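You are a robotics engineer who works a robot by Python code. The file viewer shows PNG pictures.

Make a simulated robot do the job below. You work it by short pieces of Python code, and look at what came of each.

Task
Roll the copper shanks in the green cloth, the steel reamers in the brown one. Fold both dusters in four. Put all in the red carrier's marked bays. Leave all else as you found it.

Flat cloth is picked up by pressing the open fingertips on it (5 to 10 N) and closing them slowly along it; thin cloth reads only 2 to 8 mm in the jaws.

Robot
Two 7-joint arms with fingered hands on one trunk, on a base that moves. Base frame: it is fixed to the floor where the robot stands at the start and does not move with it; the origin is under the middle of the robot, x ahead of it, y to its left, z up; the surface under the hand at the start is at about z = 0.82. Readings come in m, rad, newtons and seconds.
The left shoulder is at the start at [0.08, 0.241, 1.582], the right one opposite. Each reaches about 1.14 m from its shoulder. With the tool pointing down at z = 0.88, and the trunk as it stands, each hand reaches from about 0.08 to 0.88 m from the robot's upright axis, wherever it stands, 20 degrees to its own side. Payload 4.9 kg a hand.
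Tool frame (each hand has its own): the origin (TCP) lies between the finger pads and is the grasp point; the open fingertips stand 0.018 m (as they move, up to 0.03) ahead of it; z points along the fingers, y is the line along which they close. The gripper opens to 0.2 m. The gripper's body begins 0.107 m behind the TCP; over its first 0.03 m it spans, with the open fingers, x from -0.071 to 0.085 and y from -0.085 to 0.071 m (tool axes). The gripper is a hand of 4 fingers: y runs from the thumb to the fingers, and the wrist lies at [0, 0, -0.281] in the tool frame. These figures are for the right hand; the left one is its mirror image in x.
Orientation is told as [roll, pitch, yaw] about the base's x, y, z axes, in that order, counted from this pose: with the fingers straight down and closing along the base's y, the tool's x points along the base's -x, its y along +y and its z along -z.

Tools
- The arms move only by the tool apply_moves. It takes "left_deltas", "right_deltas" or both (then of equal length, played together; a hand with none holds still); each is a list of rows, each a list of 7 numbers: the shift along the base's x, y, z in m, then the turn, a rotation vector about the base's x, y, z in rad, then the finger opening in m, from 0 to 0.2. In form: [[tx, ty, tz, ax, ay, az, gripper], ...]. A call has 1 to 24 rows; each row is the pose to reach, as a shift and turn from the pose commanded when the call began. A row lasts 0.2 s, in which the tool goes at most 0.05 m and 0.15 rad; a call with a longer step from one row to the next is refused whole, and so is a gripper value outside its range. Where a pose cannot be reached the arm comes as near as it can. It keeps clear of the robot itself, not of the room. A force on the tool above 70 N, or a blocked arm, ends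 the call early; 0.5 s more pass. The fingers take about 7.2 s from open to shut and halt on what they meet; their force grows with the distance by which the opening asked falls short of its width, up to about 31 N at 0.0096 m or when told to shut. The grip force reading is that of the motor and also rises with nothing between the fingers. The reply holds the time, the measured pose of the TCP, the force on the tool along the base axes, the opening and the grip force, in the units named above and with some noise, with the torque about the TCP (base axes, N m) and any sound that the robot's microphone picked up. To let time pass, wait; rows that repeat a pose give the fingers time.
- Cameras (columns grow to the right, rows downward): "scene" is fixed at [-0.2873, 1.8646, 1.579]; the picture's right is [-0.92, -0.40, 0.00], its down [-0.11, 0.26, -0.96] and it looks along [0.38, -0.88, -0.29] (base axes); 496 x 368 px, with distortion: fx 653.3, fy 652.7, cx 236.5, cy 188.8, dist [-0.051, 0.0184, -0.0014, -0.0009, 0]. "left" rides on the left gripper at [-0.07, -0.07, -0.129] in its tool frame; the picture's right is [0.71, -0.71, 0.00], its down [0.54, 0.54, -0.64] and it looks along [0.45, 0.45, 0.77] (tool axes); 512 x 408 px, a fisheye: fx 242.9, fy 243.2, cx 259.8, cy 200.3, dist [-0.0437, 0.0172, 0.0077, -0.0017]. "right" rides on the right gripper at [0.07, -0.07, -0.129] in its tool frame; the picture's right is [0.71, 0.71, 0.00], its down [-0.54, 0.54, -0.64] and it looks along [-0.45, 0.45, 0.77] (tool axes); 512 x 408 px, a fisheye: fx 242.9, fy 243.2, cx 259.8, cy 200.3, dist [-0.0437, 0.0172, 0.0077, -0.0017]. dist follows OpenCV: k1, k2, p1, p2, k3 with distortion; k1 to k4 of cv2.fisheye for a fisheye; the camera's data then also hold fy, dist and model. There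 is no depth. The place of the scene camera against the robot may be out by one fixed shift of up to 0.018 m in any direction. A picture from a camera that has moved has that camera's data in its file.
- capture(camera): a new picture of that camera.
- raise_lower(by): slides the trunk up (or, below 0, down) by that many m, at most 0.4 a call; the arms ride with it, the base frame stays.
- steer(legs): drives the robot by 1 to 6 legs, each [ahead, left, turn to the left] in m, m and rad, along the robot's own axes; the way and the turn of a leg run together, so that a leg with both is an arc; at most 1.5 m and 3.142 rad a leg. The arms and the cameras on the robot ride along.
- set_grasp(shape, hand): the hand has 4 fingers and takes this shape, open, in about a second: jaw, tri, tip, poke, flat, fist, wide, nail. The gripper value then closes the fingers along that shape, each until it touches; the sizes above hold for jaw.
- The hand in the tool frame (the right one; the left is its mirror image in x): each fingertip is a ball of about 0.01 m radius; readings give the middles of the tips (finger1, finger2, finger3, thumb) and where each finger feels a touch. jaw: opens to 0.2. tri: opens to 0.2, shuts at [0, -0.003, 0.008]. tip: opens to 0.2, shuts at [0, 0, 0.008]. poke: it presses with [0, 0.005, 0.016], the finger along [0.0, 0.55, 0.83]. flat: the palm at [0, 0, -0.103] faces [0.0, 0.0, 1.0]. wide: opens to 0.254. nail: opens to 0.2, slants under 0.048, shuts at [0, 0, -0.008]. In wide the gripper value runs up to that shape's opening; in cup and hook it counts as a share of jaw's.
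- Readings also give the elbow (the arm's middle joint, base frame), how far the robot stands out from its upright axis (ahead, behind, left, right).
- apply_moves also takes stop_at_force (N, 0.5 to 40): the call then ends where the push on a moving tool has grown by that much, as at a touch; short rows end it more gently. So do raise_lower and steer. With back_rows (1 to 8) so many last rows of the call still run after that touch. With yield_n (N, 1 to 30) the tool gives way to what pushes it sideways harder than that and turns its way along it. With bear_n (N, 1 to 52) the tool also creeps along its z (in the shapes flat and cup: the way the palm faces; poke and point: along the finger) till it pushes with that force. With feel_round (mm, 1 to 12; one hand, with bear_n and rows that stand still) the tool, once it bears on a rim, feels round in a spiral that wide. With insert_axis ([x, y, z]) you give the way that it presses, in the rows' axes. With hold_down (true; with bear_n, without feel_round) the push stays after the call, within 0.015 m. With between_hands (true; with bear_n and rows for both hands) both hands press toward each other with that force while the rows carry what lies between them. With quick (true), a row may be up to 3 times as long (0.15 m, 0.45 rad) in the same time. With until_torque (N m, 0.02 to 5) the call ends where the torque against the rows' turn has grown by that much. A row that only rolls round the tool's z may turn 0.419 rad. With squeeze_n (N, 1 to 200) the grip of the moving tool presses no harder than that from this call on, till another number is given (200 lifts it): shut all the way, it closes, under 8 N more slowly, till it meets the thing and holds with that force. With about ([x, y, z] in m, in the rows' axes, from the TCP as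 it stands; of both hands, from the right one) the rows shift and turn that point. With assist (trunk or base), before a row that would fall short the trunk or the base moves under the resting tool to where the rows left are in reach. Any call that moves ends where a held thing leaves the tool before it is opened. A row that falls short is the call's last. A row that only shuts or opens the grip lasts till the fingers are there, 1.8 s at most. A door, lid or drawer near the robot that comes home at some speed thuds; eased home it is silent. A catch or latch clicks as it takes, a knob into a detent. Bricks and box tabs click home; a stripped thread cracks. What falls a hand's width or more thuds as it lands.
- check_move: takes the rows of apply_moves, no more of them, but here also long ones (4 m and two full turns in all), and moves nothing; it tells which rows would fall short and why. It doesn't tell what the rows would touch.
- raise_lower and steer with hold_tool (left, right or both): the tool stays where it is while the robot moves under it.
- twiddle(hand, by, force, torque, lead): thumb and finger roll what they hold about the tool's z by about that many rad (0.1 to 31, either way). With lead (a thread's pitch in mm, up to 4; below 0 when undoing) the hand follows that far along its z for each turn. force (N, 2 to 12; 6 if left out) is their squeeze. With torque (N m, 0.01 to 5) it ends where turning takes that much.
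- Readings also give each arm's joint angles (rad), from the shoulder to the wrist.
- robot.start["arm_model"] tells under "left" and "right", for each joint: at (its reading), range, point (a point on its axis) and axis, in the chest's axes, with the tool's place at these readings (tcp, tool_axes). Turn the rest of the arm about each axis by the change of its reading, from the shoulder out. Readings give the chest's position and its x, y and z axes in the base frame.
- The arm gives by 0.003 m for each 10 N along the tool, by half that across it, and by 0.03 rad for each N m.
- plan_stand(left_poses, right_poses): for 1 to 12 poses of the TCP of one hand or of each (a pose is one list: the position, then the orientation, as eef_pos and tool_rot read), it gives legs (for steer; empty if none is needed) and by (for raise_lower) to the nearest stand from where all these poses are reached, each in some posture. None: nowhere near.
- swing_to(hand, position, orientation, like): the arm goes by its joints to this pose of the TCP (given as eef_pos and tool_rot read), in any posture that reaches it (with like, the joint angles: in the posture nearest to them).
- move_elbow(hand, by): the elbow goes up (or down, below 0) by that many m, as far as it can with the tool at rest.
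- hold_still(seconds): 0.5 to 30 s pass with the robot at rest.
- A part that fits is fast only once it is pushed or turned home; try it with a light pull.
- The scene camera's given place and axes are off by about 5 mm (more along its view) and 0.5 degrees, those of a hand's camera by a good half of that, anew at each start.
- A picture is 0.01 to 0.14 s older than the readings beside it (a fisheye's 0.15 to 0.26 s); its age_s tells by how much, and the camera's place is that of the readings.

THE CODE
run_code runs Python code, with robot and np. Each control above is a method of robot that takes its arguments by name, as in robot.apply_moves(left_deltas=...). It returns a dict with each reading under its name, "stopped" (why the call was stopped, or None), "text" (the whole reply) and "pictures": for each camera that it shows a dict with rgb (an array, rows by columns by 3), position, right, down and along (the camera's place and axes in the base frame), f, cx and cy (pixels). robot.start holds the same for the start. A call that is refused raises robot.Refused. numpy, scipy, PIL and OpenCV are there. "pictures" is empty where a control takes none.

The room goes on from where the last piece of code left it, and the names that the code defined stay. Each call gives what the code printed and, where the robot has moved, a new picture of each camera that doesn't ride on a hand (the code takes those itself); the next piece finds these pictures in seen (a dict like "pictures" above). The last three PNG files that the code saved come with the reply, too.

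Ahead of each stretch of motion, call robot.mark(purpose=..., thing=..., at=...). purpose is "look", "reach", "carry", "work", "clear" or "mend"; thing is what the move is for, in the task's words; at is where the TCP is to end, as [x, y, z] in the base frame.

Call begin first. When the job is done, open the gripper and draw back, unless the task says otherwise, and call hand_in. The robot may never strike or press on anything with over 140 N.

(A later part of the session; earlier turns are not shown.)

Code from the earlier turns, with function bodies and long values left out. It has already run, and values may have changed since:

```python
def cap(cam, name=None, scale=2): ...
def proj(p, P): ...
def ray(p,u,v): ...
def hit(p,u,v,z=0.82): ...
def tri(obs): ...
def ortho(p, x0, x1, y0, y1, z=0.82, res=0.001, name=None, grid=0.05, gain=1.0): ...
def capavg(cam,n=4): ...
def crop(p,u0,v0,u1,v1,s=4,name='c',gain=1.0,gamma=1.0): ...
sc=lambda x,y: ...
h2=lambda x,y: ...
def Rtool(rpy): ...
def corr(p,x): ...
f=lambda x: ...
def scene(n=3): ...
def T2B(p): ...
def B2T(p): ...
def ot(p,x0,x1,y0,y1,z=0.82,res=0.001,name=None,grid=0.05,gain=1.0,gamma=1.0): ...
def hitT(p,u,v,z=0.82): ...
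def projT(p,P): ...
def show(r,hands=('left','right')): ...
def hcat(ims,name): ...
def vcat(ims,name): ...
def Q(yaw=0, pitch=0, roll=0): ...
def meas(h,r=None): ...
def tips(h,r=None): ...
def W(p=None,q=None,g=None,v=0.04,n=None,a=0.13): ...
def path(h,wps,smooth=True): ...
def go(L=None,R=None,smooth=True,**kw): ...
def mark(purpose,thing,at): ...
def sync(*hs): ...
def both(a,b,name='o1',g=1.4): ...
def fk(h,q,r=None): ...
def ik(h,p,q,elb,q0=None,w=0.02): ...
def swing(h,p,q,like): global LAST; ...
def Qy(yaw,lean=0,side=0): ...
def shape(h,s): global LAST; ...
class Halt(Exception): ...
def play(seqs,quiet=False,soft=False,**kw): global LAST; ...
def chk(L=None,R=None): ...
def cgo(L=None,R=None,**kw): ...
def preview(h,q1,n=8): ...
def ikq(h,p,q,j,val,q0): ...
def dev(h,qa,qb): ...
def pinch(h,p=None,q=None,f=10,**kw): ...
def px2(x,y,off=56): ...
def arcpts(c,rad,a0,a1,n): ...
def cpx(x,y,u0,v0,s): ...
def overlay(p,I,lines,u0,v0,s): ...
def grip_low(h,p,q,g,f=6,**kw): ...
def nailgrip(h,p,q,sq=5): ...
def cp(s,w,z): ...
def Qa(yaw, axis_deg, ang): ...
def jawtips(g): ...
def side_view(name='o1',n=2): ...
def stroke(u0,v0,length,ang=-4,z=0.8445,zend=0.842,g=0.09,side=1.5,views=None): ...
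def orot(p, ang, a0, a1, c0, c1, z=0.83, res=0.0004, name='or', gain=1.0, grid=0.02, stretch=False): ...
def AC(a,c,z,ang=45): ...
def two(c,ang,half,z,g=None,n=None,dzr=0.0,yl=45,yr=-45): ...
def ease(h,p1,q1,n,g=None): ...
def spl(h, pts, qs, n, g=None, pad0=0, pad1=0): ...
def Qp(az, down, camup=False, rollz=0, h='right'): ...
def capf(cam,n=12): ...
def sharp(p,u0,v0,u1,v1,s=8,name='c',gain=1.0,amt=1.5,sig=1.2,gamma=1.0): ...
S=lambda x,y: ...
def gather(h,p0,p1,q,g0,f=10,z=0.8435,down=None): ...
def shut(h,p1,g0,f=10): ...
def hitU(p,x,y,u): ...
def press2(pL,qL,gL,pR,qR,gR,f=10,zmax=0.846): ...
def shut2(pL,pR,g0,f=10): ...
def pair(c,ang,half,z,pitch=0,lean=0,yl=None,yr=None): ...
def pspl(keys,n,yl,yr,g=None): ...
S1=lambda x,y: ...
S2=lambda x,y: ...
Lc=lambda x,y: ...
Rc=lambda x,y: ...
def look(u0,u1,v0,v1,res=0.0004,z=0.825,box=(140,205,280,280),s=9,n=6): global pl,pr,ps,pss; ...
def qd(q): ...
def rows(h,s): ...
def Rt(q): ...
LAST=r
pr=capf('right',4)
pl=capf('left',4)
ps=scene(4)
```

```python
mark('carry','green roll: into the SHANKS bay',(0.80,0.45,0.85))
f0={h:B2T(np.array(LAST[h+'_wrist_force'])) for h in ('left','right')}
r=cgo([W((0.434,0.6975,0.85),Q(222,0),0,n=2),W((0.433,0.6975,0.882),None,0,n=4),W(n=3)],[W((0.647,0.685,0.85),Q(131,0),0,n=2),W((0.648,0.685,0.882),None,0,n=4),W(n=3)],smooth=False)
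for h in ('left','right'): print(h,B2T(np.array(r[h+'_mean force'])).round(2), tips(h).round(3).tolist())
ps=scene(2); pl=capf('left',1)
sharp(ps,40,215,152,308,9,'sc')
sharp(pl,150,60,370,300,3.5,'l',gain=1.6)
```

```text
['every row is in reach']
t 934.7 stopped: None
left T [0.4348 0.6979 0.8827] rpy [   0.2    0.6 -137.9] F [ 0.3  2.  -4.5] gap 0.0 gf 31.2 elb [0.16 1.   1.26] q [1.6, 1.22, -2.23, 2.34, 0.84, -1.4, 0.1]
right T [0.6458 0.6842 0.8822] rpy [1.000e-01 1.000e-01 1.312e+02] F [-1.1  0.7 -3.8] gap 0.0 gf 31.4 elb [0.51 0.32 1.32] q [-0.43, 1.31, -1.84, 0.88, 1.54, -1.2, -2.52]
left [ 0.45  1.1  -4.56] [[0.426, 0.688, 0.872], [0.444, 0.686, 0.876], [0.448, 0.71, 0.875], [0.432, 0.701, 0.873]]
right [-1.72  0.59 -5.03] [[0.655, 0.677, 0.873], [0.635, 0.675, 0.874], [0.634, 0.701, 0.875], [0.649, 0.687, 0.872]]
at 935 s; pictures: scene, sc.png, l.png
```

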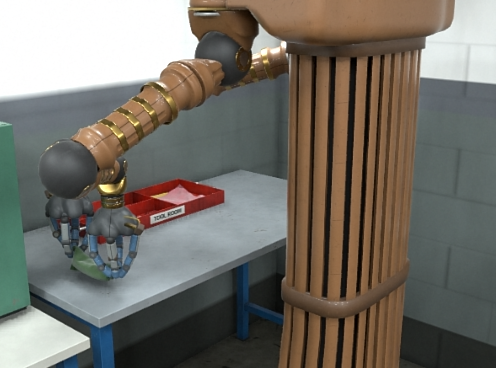

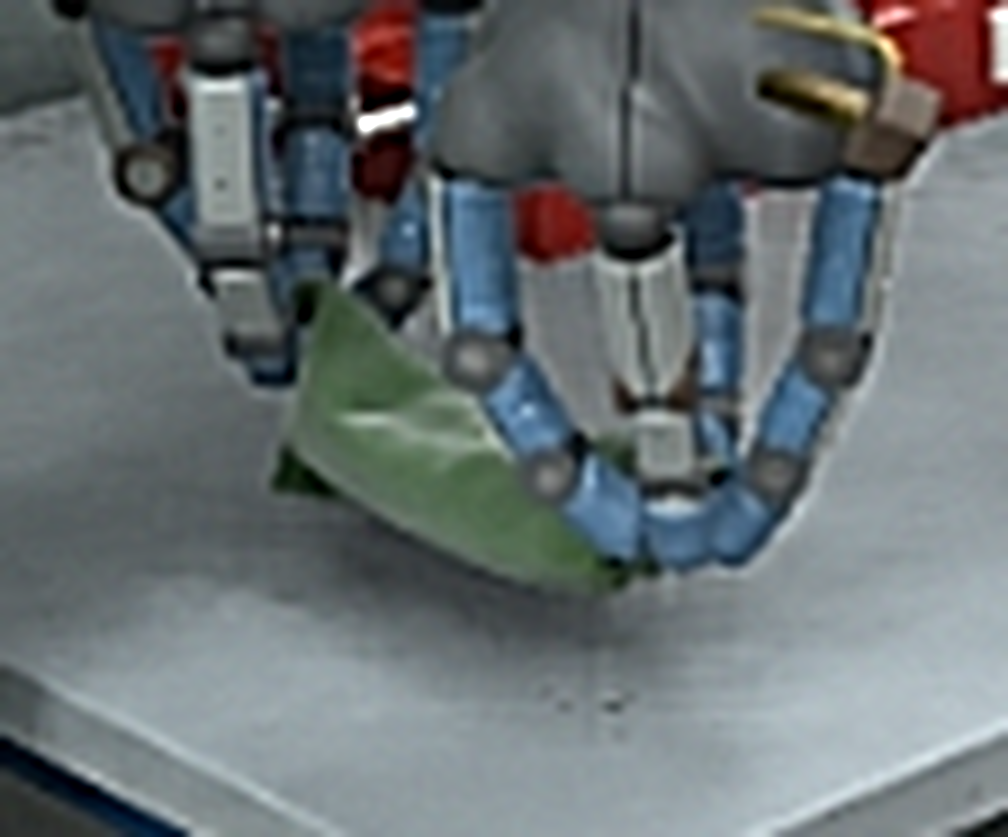

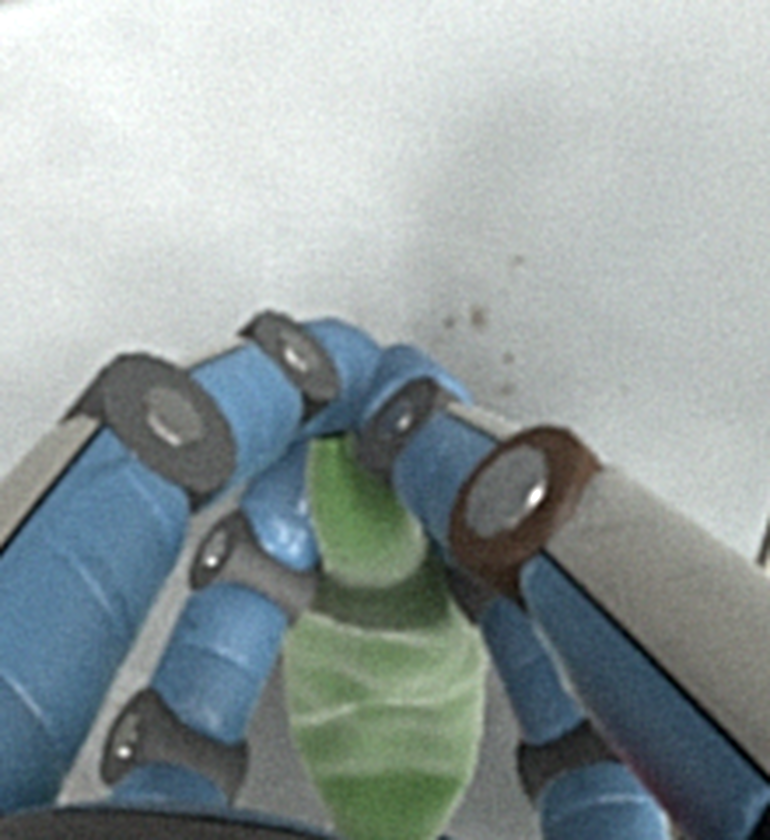

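```python
keys=[((0.545,0.615),156,0.107,0.915,0,0),((0.58,0.46),121,0.107,0.925,0,0),((0.675,0.347),90,0.107,0.93,0,0)]
Lr,Rr=pspl(keys,20,45,-45,g=0)
r=cgo(Lr,Rr,smooth=False)
ps=scene(2); pl=capf('left',1)
sharp(ps,100,170,200,255,10,'sc')
sharp(pl,150,60,370,300,3.5,'l',gain=1.6)
for h in ('left','right'): print(h, tips(h).round(3).tolist())
```

```text
['every row is in reach']
t 941.5 stopped: None
left T [0.6766 0.4521 0.9303] rpy [  0.3   0.8 134.9] F [ 0.  -2.  -4.3] gap 0.0 gf 31.3 elb [0.5  0.82 1.33] q [0.66, 1.34, -1.9, 1.83, 1.25, -1.31, -1.11]
right T [0.6734 0.2383 0.9299] rpy [ 0.4 -0.1 45.2] F [-2.3  5.2 -5.2] gap 0.0 gf 31.1 elb [ 0.53 -0.11  1.38] q [0.59, 1.48, -2.02, 1.83, 1.35, -1.16, -1.06]
left [[0.668, 0.459, 0.919], [0.666, 0.44, 0.922], [0.687, 0.446, 0.924], [0.679, 0.454, 0.92]]
right [[0.667, 0.228, 0.921], [0.662, 0.247, 0.921], [0.686, 0.252, 0.922], [0.677, 0.235, 0.92]]
at 942 s; pictures: scene, sc.png, l.png
```

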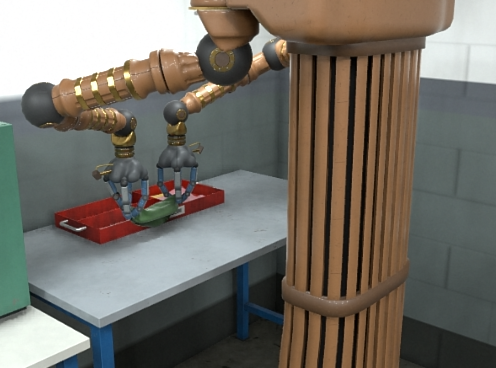

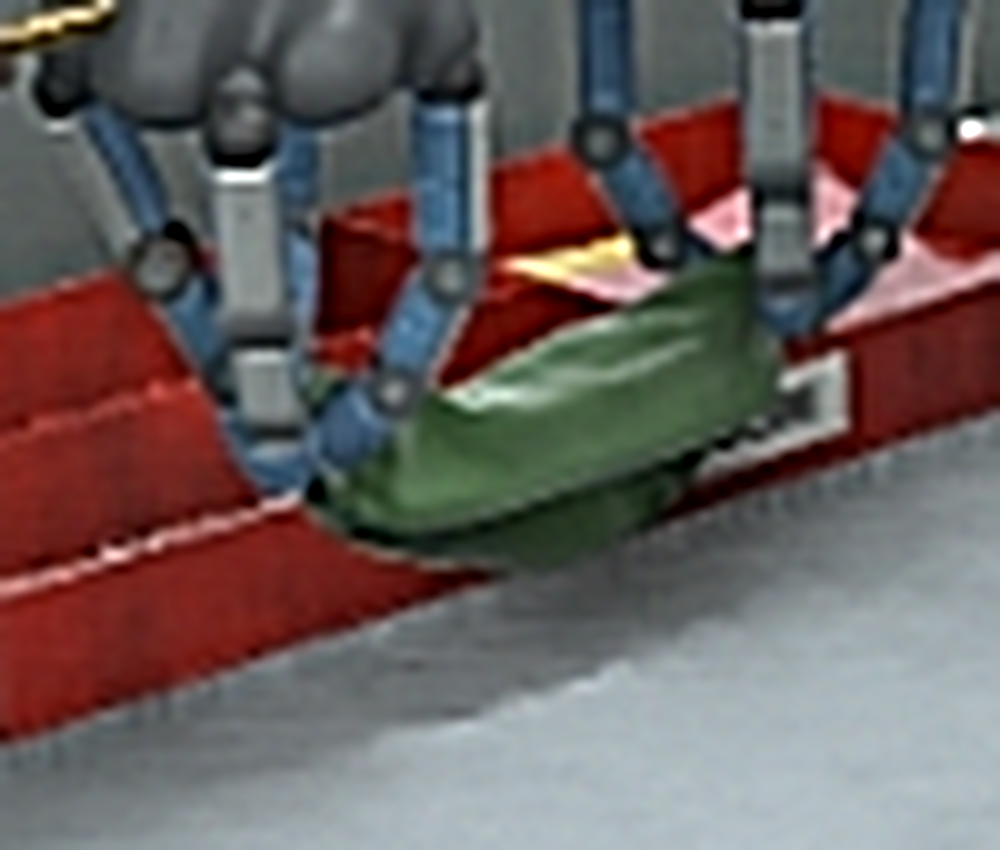

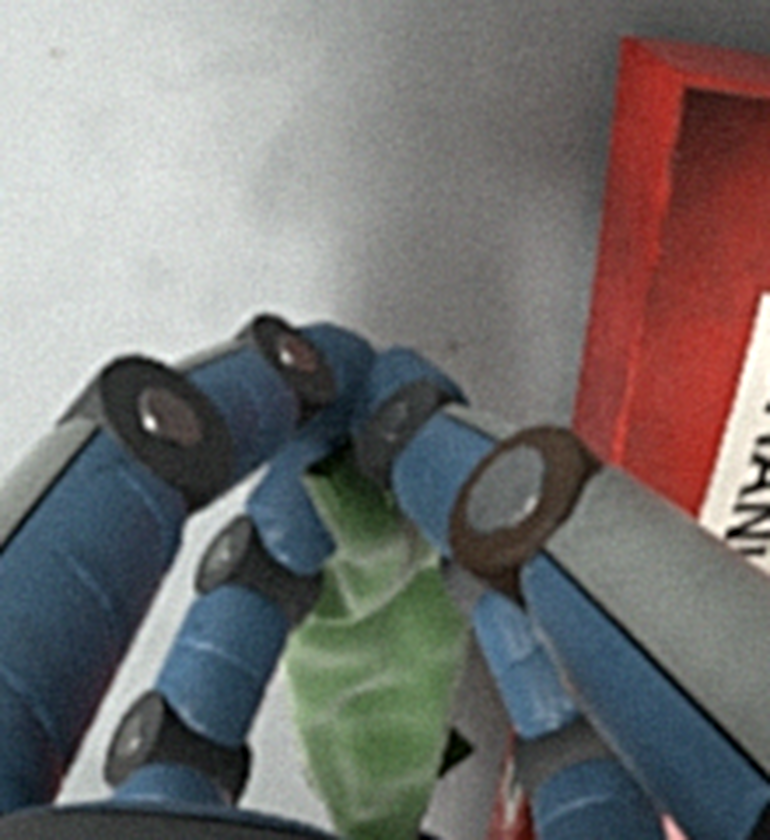

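```python
keys=[((0.735,0.346),90,0.106,0.925,0,0),((0.779,0.346),90,0.105,0.913,0,0),((0.789,0.346),90,0.105,0.885,0,0),((0.806,0.346),90,0.105,0.85,0,0)]
Lr,Rr=pspl(keys,12,45,-45,g=0)
r=go(Lr,Rr,smooth=False)
ps=scene(3); pl=capf('left',3); pr=capf('right',3)
sharp(ps,70,165,190,250,8,'sc')
sharp(pl,130,60,400,330,3,'l',gain=1.6); sharp(pr,130,60,400,330,3,'r',gain=1.7)
for h in ('left','right'): print(h, tips(h).round(3).tolist())
print([l for l in r['text'].split('\n') if 'sound' in l or 'heard' in l or 'thud' in l])
```

```text
!! off right [-0.003  -0.0024  0.0014]
t 947.3 stopped: None
left T [0.807  0.4501 0.8521] rpy [  0.2   0.8 135. ] F [-0.5  1.9  0. ] gap 0.0 gf 31.1 elb [0.53 0.73 1.29] q [0.46, 1.24, -1.84, 1.28, 1.31, -1.21, -1.44]
right T [0.803  0.2386 0.8514] rpy [ 0.4  0.  45.4] F [-0.5  0.   1.7] gap 0.0 gf 30.8 elb [ 0.55 -0.04  1.32] q [0.42, 1.34, -1.99, 1.28, 1.45, -1.11, -1.42]
left [[0.798, 0.457, 0.841], [0.797, 0.438, 0.844], [0.817, 0.444, 0.846], [0.81, 0.452, 0.842]]
right [[0.796, 0.228, 0.842], [0.791, 0.247, 0.842], [0.815, 0.253, 0.843], [0.806, 0.236, 0.841]]
[]
at 948 s; pictures: scene, sc.png, l.png, r.png
```

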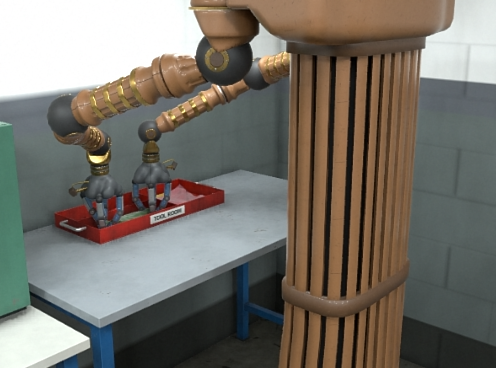

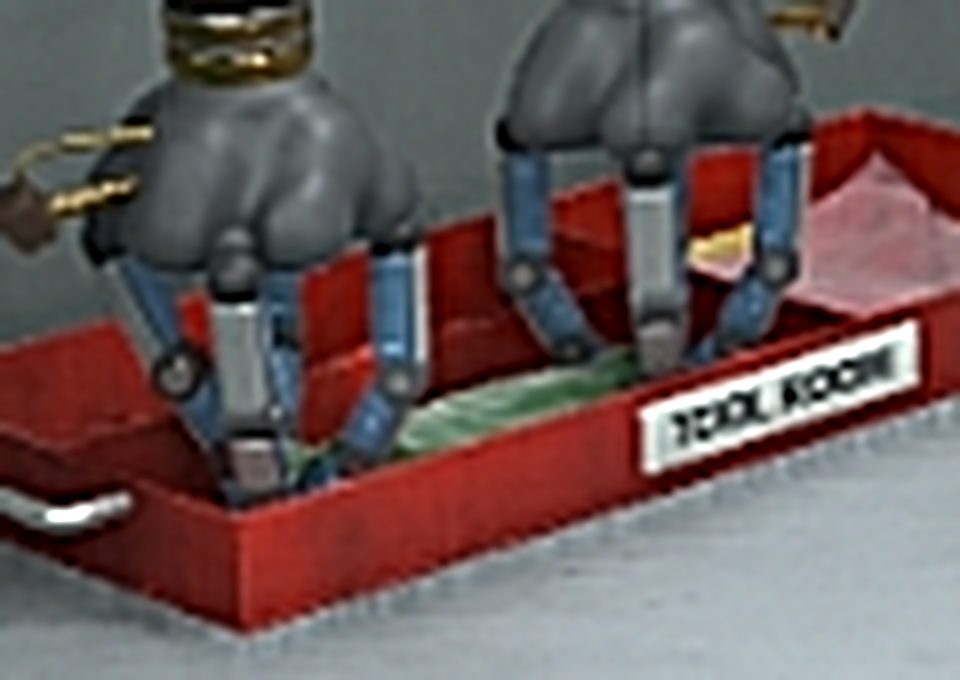

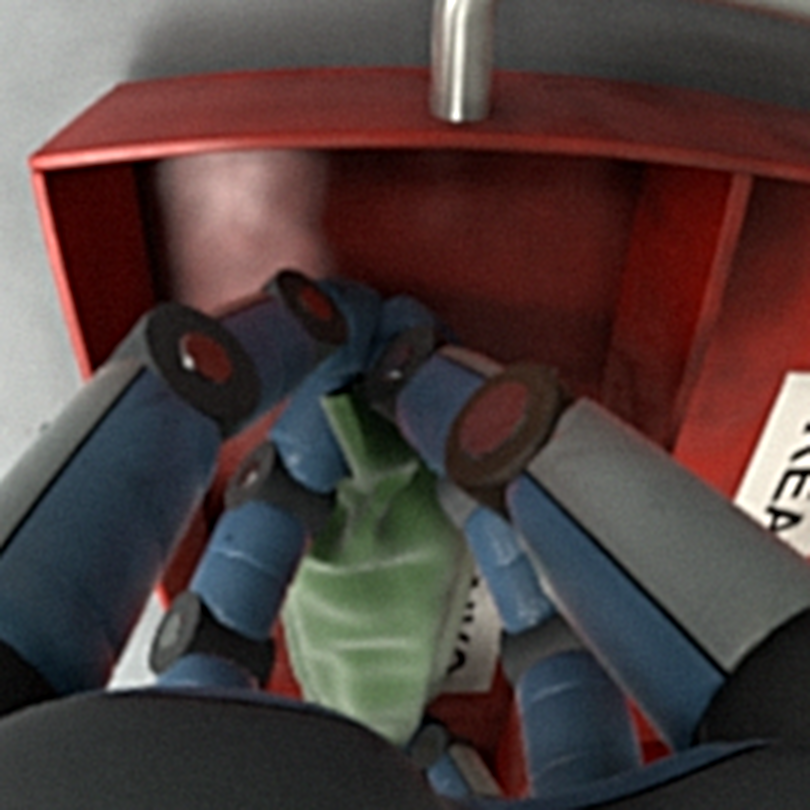

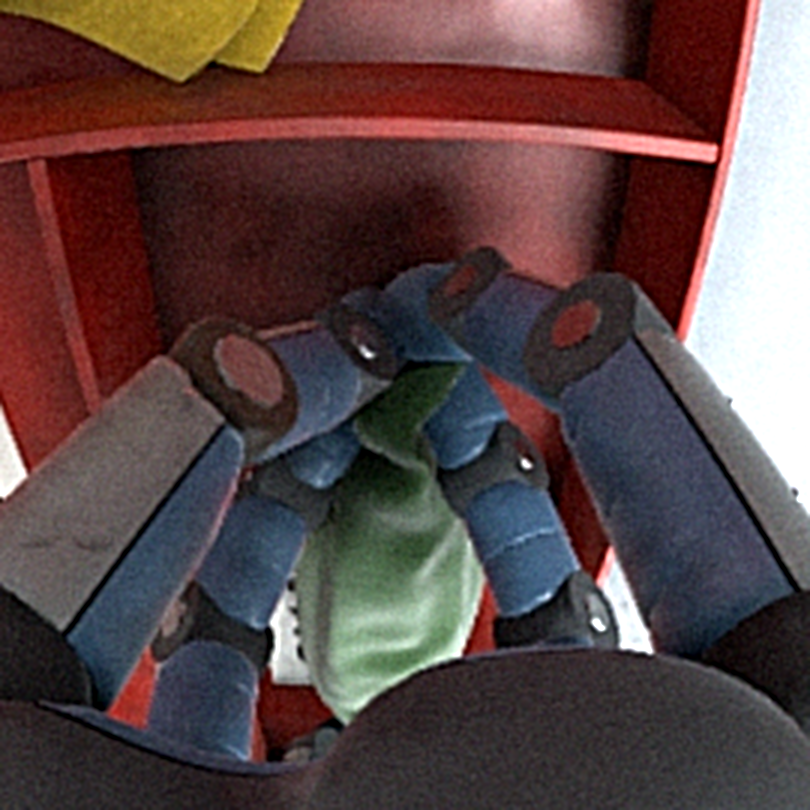

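```python
mark('clear','green roll: let go',(0.78,0.45,0.97))
r=cgo([W((0.803,0.453,0.851),None,0.034,n=7)],[W((0.803,0.240,0.851),None,0.034,n=7)],smooth=False,quiet=True)
r=cgo([W((0.803,0.455,0.90),None,0.036,n=4),W((0.775,0.455,0.98),None,0.07,n=5)],[W((0.803,0.238,0.90),None,0.036,n=4),W((0.775,0.225,0.98),None,0.07,n=5)])
ps=scene(8); pl=capf('left',8); pr=capf('right',8)
sharp(ps,70,180,190,250,8,'sc')
a=ot(pl,0.72,0.90,0.16,0.53,0.84,0.0004,grid=0.05,gain=1.6); b=ot(pr,0.72,0.90,0.16,0.53,0.84,0.0004,grid=0.05,gain=1.7)
vcat([a,b],'o1')
hcat([sharp(pl,170,80,360,290,3.5,'l',gain=1.6), sharp(pr,170,80,360,290,3.5,'r',gain=1.7)],'h')
sharp(ps,70,180,190,250,8,'sc'); vcat([a,b],'o1')
```

```text
['every row is in reach']
['every row is in reach']
t 955.0 stopped: None
left T [0.7771 0.4554 0.9796] rpy [1.00e-01 8.00e-01 1.35e+02] F [-1.3  0.8 -0.5] gap 0.0711 gf 0.1 elb [0.53 0.79 1.36] q [0.57, 1.39, -1.78, 1.58, 1.38, -1.35, -1.31]
right T [0.7733 0.2239 0.9795] rpy [ 0.4 -0.1 45.3] F [-1.5  0.6  1.2] gap 0.0699 gf 0.1 elb [ 0.54 -0.1   1.4 ] q [0.55, 1.52, -1.92, 1.58, 1.51, -1.22, -1.3]
at 955 s; pictures: scene, h.png, sc.png, o1.png
```

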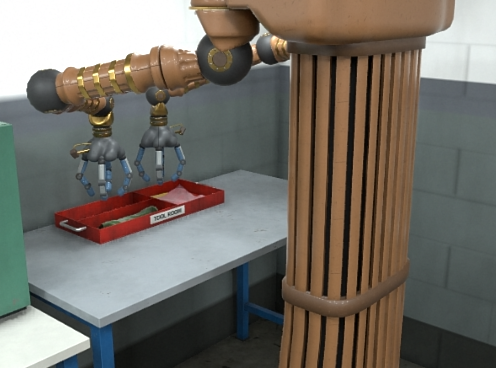

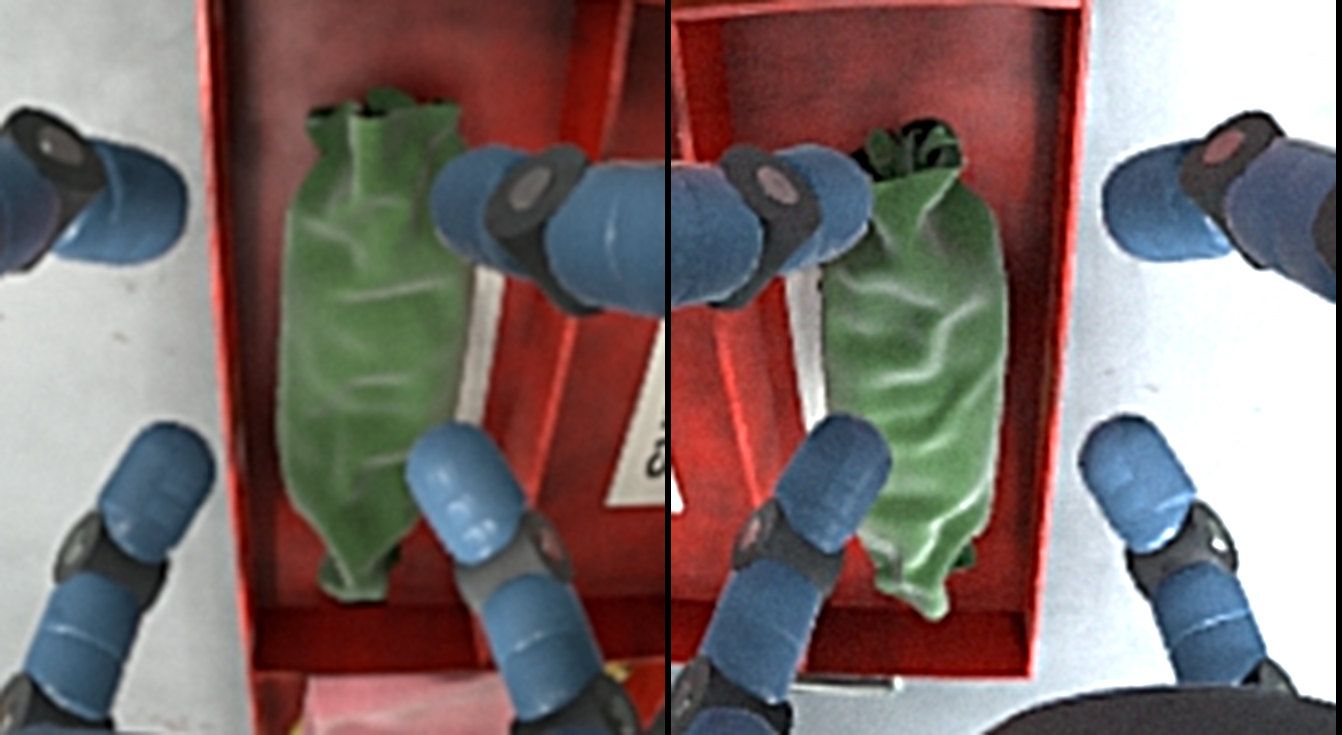

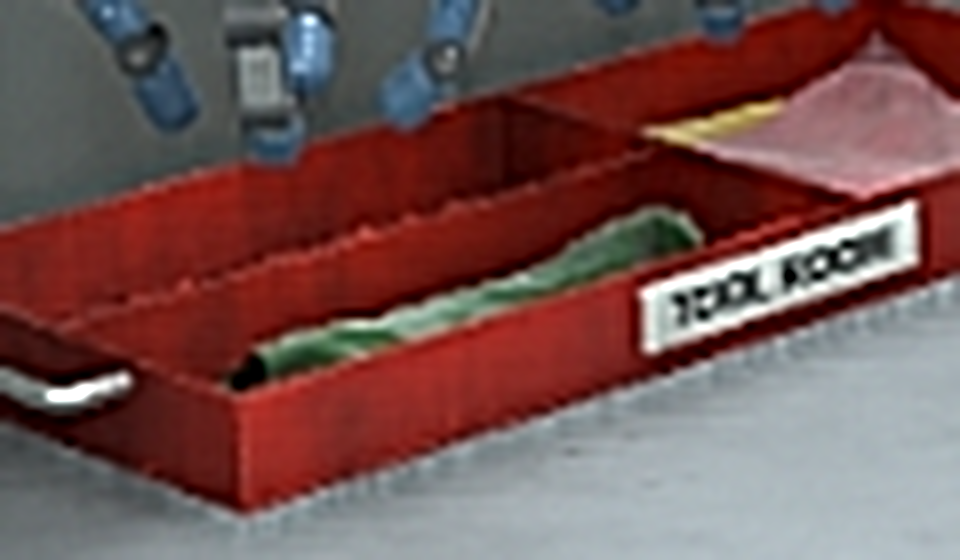

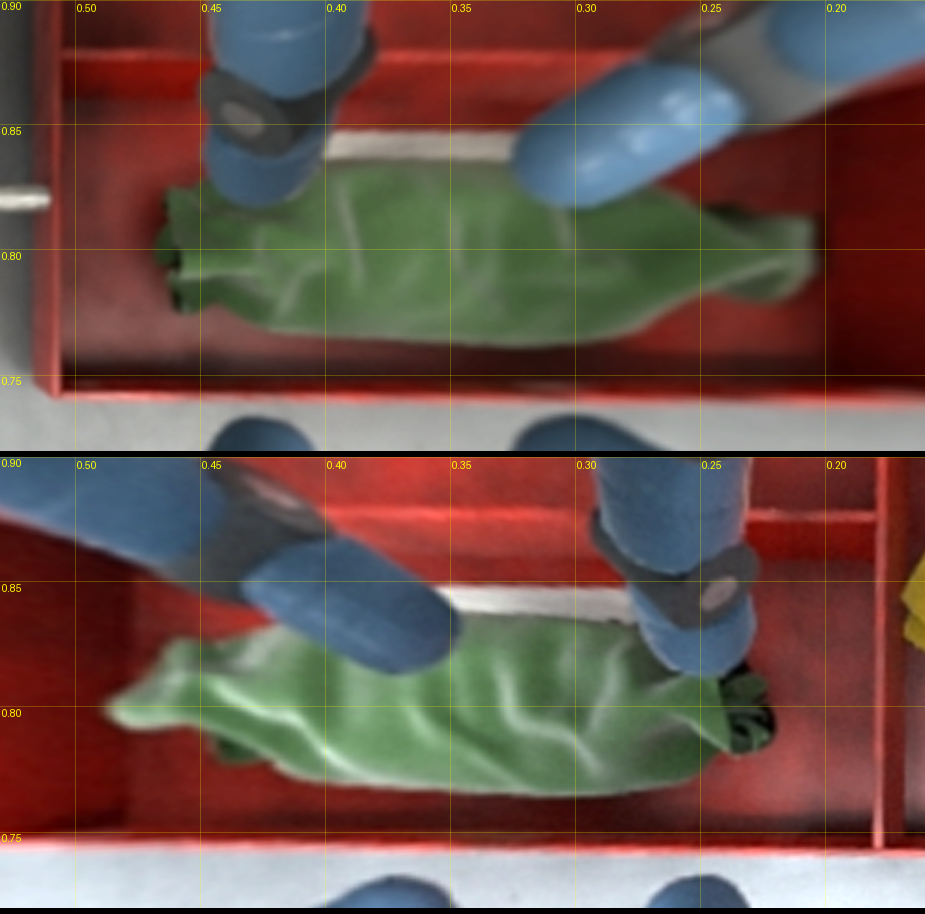

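```python
mark('reach','brown roll: both ends',(0.426,-0.075,0.845))
keys=[((0.62,0.12),90,0.122,1.01,0,0),((0.49,-0.11),90,0.128,1.005,0,0),((0.43,-0.206),90,0.132,0.995,0,0)]
Lr,Rr=pspl(keys,24,45,-45,g=0.095)
print(chk(Lr,Rr))
```

```text
['every row is in reach']
True
at 955 s; pictures: scene
```

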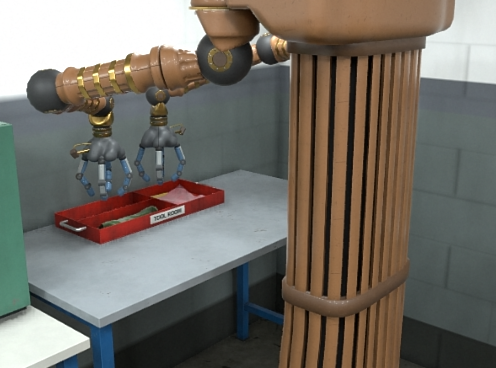

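```python
r=go(Lr,Rr,smooth=False)
r=robot.raise_lower(by=-0.08); LAST=r; sync(); show(r)
pl=capf('left',8); pr=capf('right',8)
a=ot(pl,0.36,0.50,-0.38,-0.03,0.834,0.00035,grid=0.02,gain=1.5); b=ot(pr,0.36,0.50,-0.38,-0.03,0.834,0.00035,grid=0.02,gain=1.7)
hcat([sharp(pl,160,80,360,300,3.5,'l',gain=1.5), sharp(pr,160,80,360,300,3.5,'r',gain=1.7)],'h')
vcat([a,b],'o1')
```

```text
t 960.9 stopped: None
left T [ 0.4313 -0.0732  0.9955] rpy [1.00e-01 8.00e-01 1.35e+02] F [ 0.2  0.1 -1.6] gap 0.0957 gf 0.0 elb [0.5  0.34 1.33] q [-0.5, 1.33, -1.62, 1.33, 1.33, -1.45, -0.5]
right T [ 0.4283 -0.3387  0.995 ] rpy [ 0.4 -0.1 45.3] F [-1.2 -0.3  2. ] gap 0.0945 gf 0.0 elb [ 0.08 -0.34  1.5 ] q [1.79, 1.76, -2.12, 1.96, 1.55, -1.0, -2.23]
t 962.5 stopped: None
left T [ 0.4307 -0.0731  0.9162] rpy [1.00e-01 8.00e-01 1.35e+02] F [ 0.5  1.3 -1.5] gap 0.0957 gf 0.1 elb [0.5  0.34 1.25] q [-0.5, 1.33, -1.63, 1.33, 1.34, -1.45, -0.5]
right T [ 0.4275 -0.3382  0.9158] rpy [ 0.4 -0.1 45.3] F [ 0.8  0.8 -0.6] gap 0.0945 gf 0.0 elb [ 0.08 -0.34  1.43] q [1.78, 1.77, -2.12, 1.96, 1.55, -0.99, -2.23]
at 962 s; pictures: scene, r.png, h.png, o1.png
```

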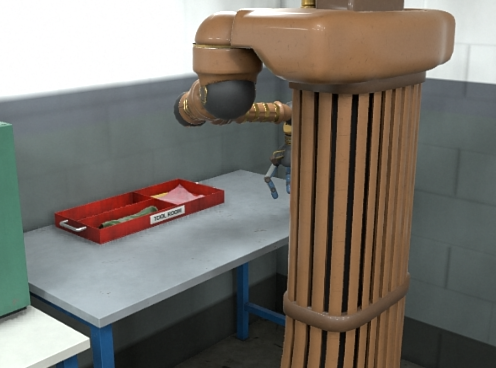

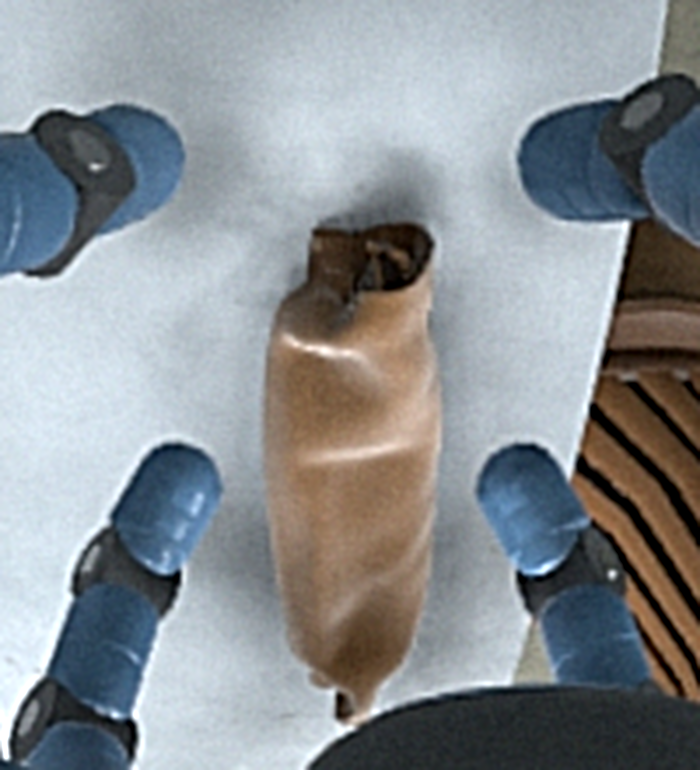

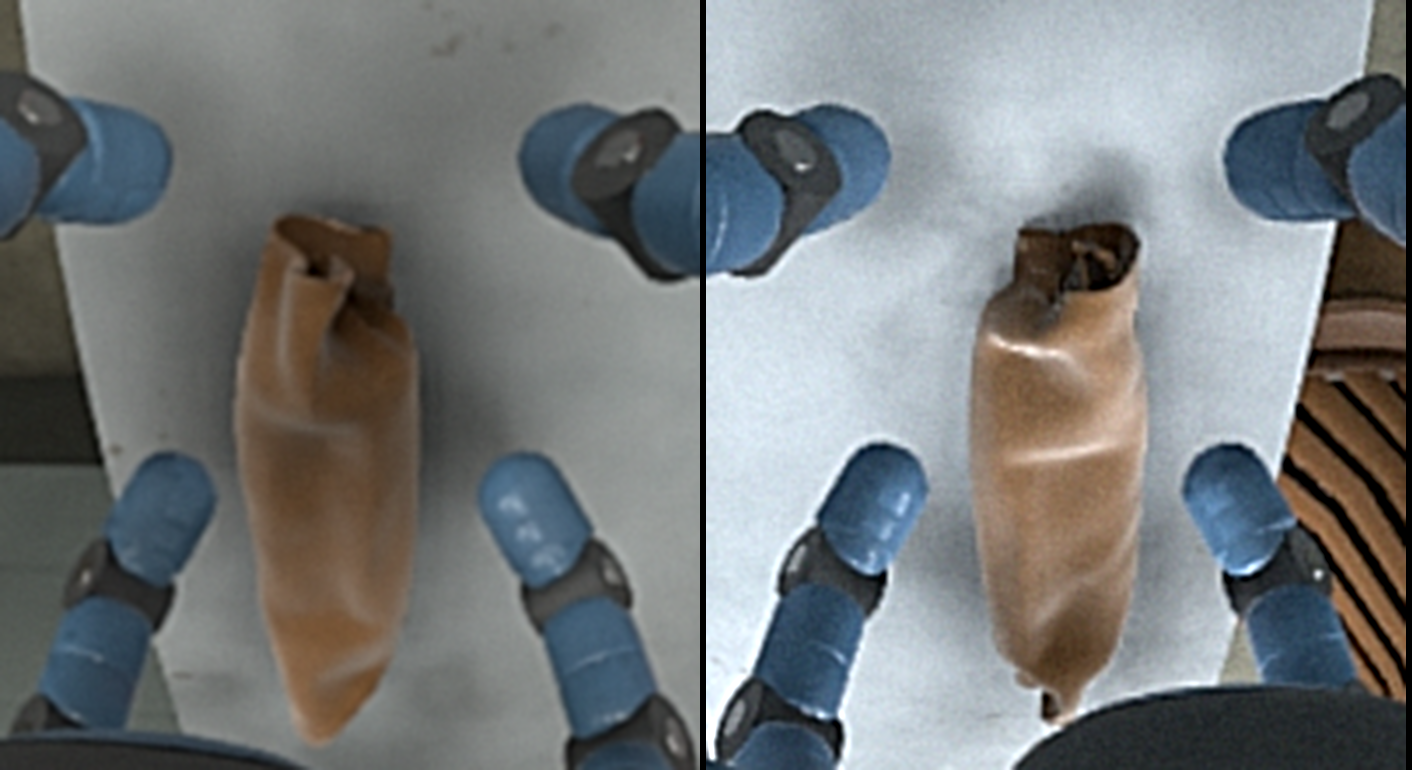

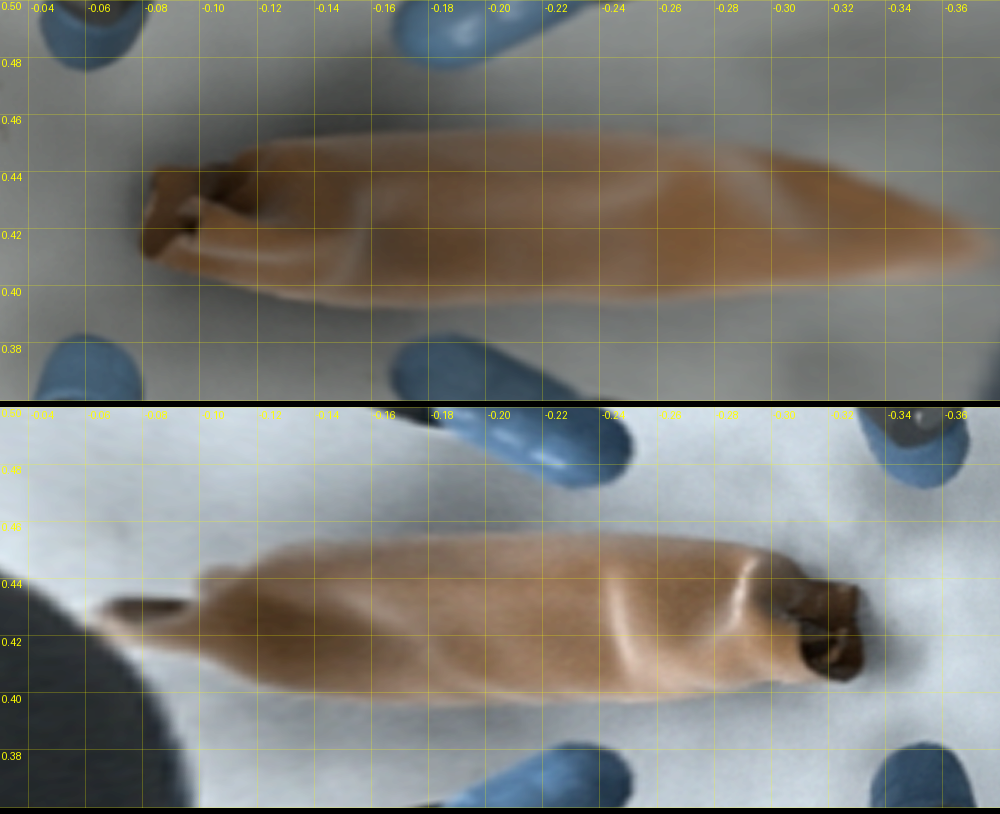

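```python
r=cgo([W((0.424,-0.079,0.868),Q(135,0),0.088,n=3)],[W((0.425,-0.333,0.868),Q(45,0),0.088,n=3)],quiet=True)
r=press2((0.424,-0.079),Q(135,0),0.088,(0.425,-0.333),Q(45,0),0.088,f=10)
r=shut2((0.424,-0.104),(0.425,-0.308),0.088,f=10)
pl=capf('left',4); pr=capf('right',4)
hcat([sharp(pl,160,80,360,300,3.5,'l',gain=1.6), sharp(pr,160,80,360,300,3.5,'r',gain=1.7)],'h')
for h in ('left','right'): print(h, tips(h).round(3).tolist())
```

```text
['every row is in reach']
['every row is in reach']
t 966.2 stopped: None
left T [ 0.4244 -0.0789  0.8397] rpy [  0.2   0.  135. ] F [-0.2  3.2 11.1] gap 0.0873 gf 0.1 elb [0.48 0.33 1.21] q [-0.56, 1.24, -1.66, 1.2, 1.29, -1.37, -0.56]
right T [ 0.4256 -0.3334  0.8393] rpy [ 0.  -0.1 45.3] F [-1.8  1.6 10.5] gap 0.0887 gf 0.1 elb [ 0.09 -0.34  1.37] q [1.75, 1.65, -2.21, 1.89, 1.42, -0.94, -2.19]
[[-0.0534, -0.0004, 0.0188], [0.0015, 0.0534, 0.0199], [0.0513, -0.0022, 0.0191], [0.0001, -0.0569, 0.0193]] [[0.0527, -0.0024, 0.0187], [0.0, 0.0528, 0.0193], [-0.0533, -0.0025, 0.0195], [0.0013, -0.0574, 0.0189]]
t 970.6 stopped: None
left T [ 0.4234 -0.1037  0.8411] rpy [ 2.00e-01 -1.00e-01  1.35e+02] F [-0.4  4.6  6.3] gap 0.0 gf 30.7 elb [0.46 0.3  1.22] q [-0.62, 1.24, -1.63, 1.1, 1.3, -1.37, -0.6]
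right T [ 0.424  -0.3095  0.8405] rpy [ 0.1  0.1 45.3] F [-0.7 -3.3  5.5] gap 0.0 gf 31.1 elb [ 0.09 -0.34  1.37] q [1.75, 1.65, -2.22, 1.95, 1.38, -0.95, -2.12]
[[ 0.417 -0.093  0.832]
 [ 0.413 -0.111  0.832]
 [ 0.434 -0.11   0.834]
 [ 0.428 -0.099  0.832]]
[[ 0.415 -0.32   0.832]
 [ 0.413 -0.3    0.831]
 [ 0.433 -0.302  0.833]
 [ 0.428 -0.313  0.832]]
left [[0.417, -0.093, 0.832], [0.413, -0.111, 0.832], [0.434, -0.11, 0.834], [0.428, -0.099, 0.832]]
right [[0.415, -0.32, 0.832], [0.413, -0.3, 0.831], [0.433, -0.302, 0.833], [0.428, -0.313, 0.832]]
at 971 s; pictures: scene, l.png, r.png, h.png
```

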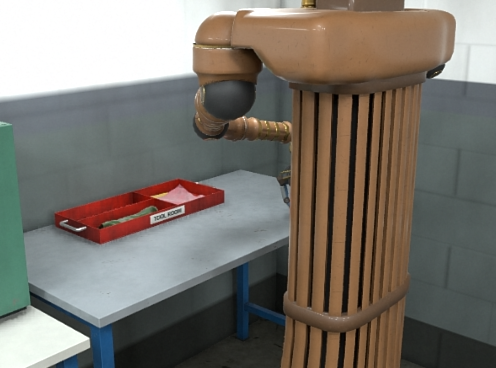

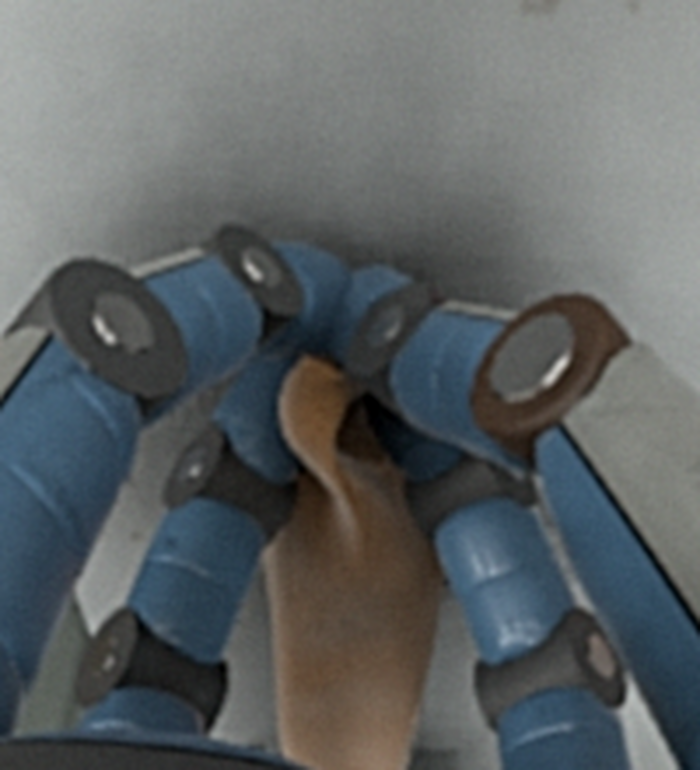

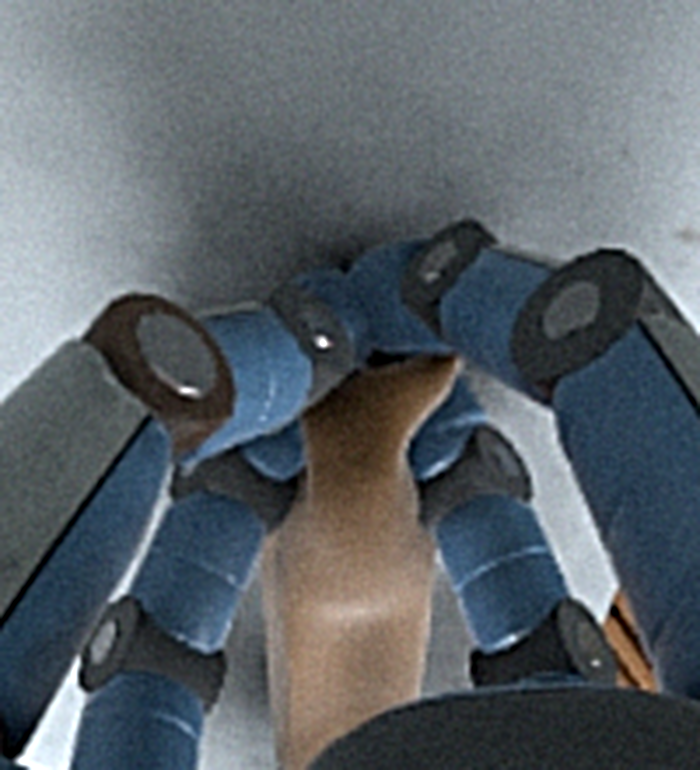

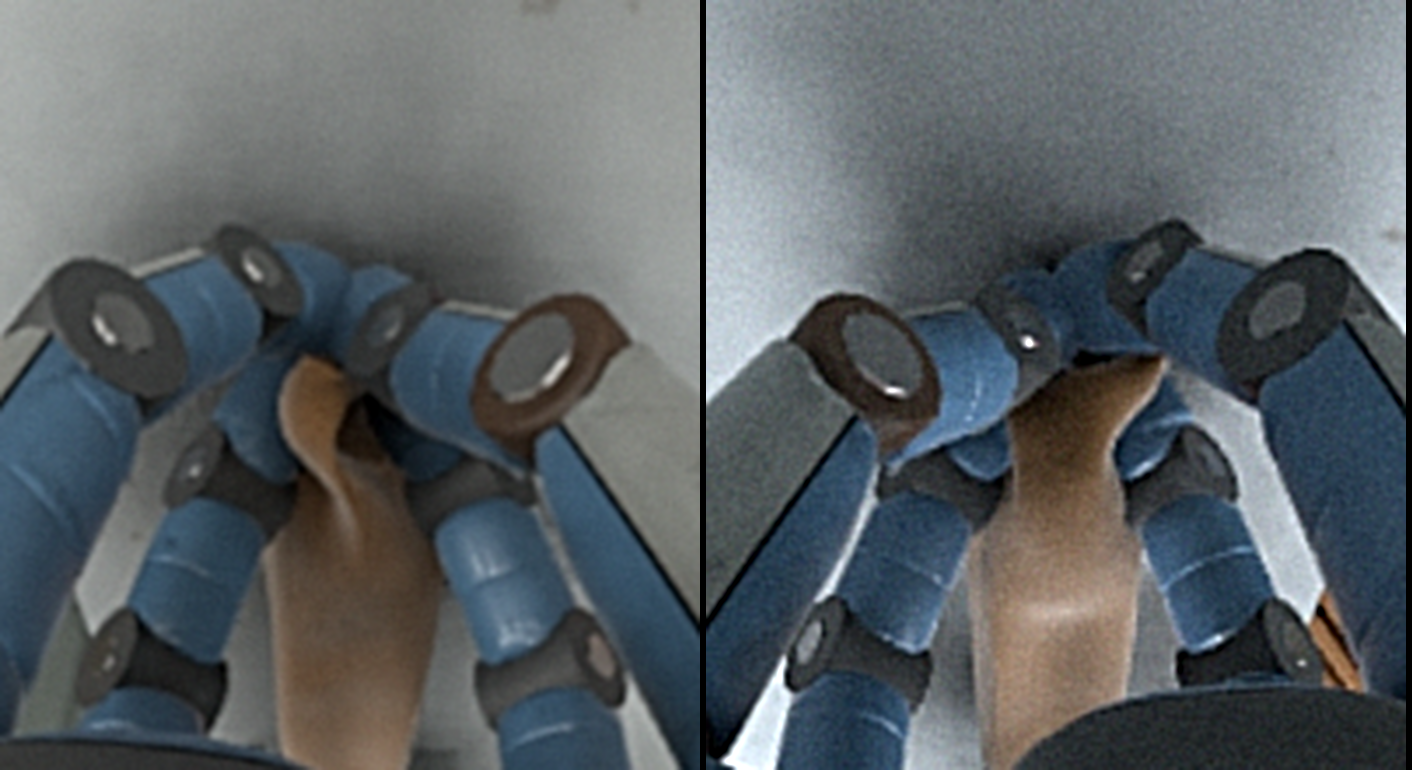

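```python
full=[((0.43,-0.2),90,0.103,0.91,0,0),((0.53,0.08),90,0.103,0.935,0,0),((0.68,0.345),90,0.103,0.95,0,0),((0.94,0.345),90,0.103,0.94,0,0),((0.944,0.345),90,0.103,0.905,0,0),((0.908,0.345),90,0.103,0.849,0,0)]
Lr,Rr=pspl(full,48,45,-45,g=0); ok=chk(Lr,Rr)
mark('carry','brown roll: into the REAMERS bay',(0.912,0.448,0.85))
if ok:
    r=cgo([W((0.424,-0.1035,0.85),Q(135,0),0,n=2),W((0.425,-0.103,0.885),None,0,n=4),W(n=2)],[W((0.425,-0.309,0.85),Q(45,0),0,n=2),W((0.425,-0.309,0.885),None,0,n=4),W(n=2)],smooth=False)
    for h in ('left','right'): print(h,B2T(np.array(r[h+'_mean force'])).round(2), tips(h).round(3).tolist())
    pl=capf('left',1); pr=capf('right',1)
    hcat([sharp(pl,160,80,360,300,3.5,'l',gain=1.6), sharp(pr,160,80,360,300,3.5,'l',gain=1.7)],'h')
```

```text
['every row is in reach']
['every row is in reach']
t 974.6 stopped: None
left T [ 0.4253 -0.1039  0.8843] rpy [ -0.4  -0.2 135. ] F [-0.5  1.  -1.7] gap 0.0 gf 31.1 elb [0.47 0.31 1.23] q [-0.61, 1.28, -1.6, 1.16, 1.31, -1.44, -0.57]
right T [ 0.4256 -0.3082  0.8849] rpy [ 0.1  0.1 44.8] F [-1.4  1.8 -2.6] gap 0.0 gf 30.8 elb [ 0.08 -0.34  1.4 ] q [1.78, 1.71, -2.15, 2.01, 1.44, -0.98, -2.12]
left [-0.51  0.81 -1.6 ] [[0.419, -0.093, 0.875], [0.415, -0.111, 0.876], [0.436, -0.11, 0.877], [0.43, -0.099, 0.876]]
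right [-1.57  2.05 -2.41] [[0.417, -0.318, 0.877], [0.414, -0.298, 0.876], [0.435, -0.301, 0.877], [0.43, -0.312, 0.876]]
at 975 s; pictures: scene, l.png, h.png
```

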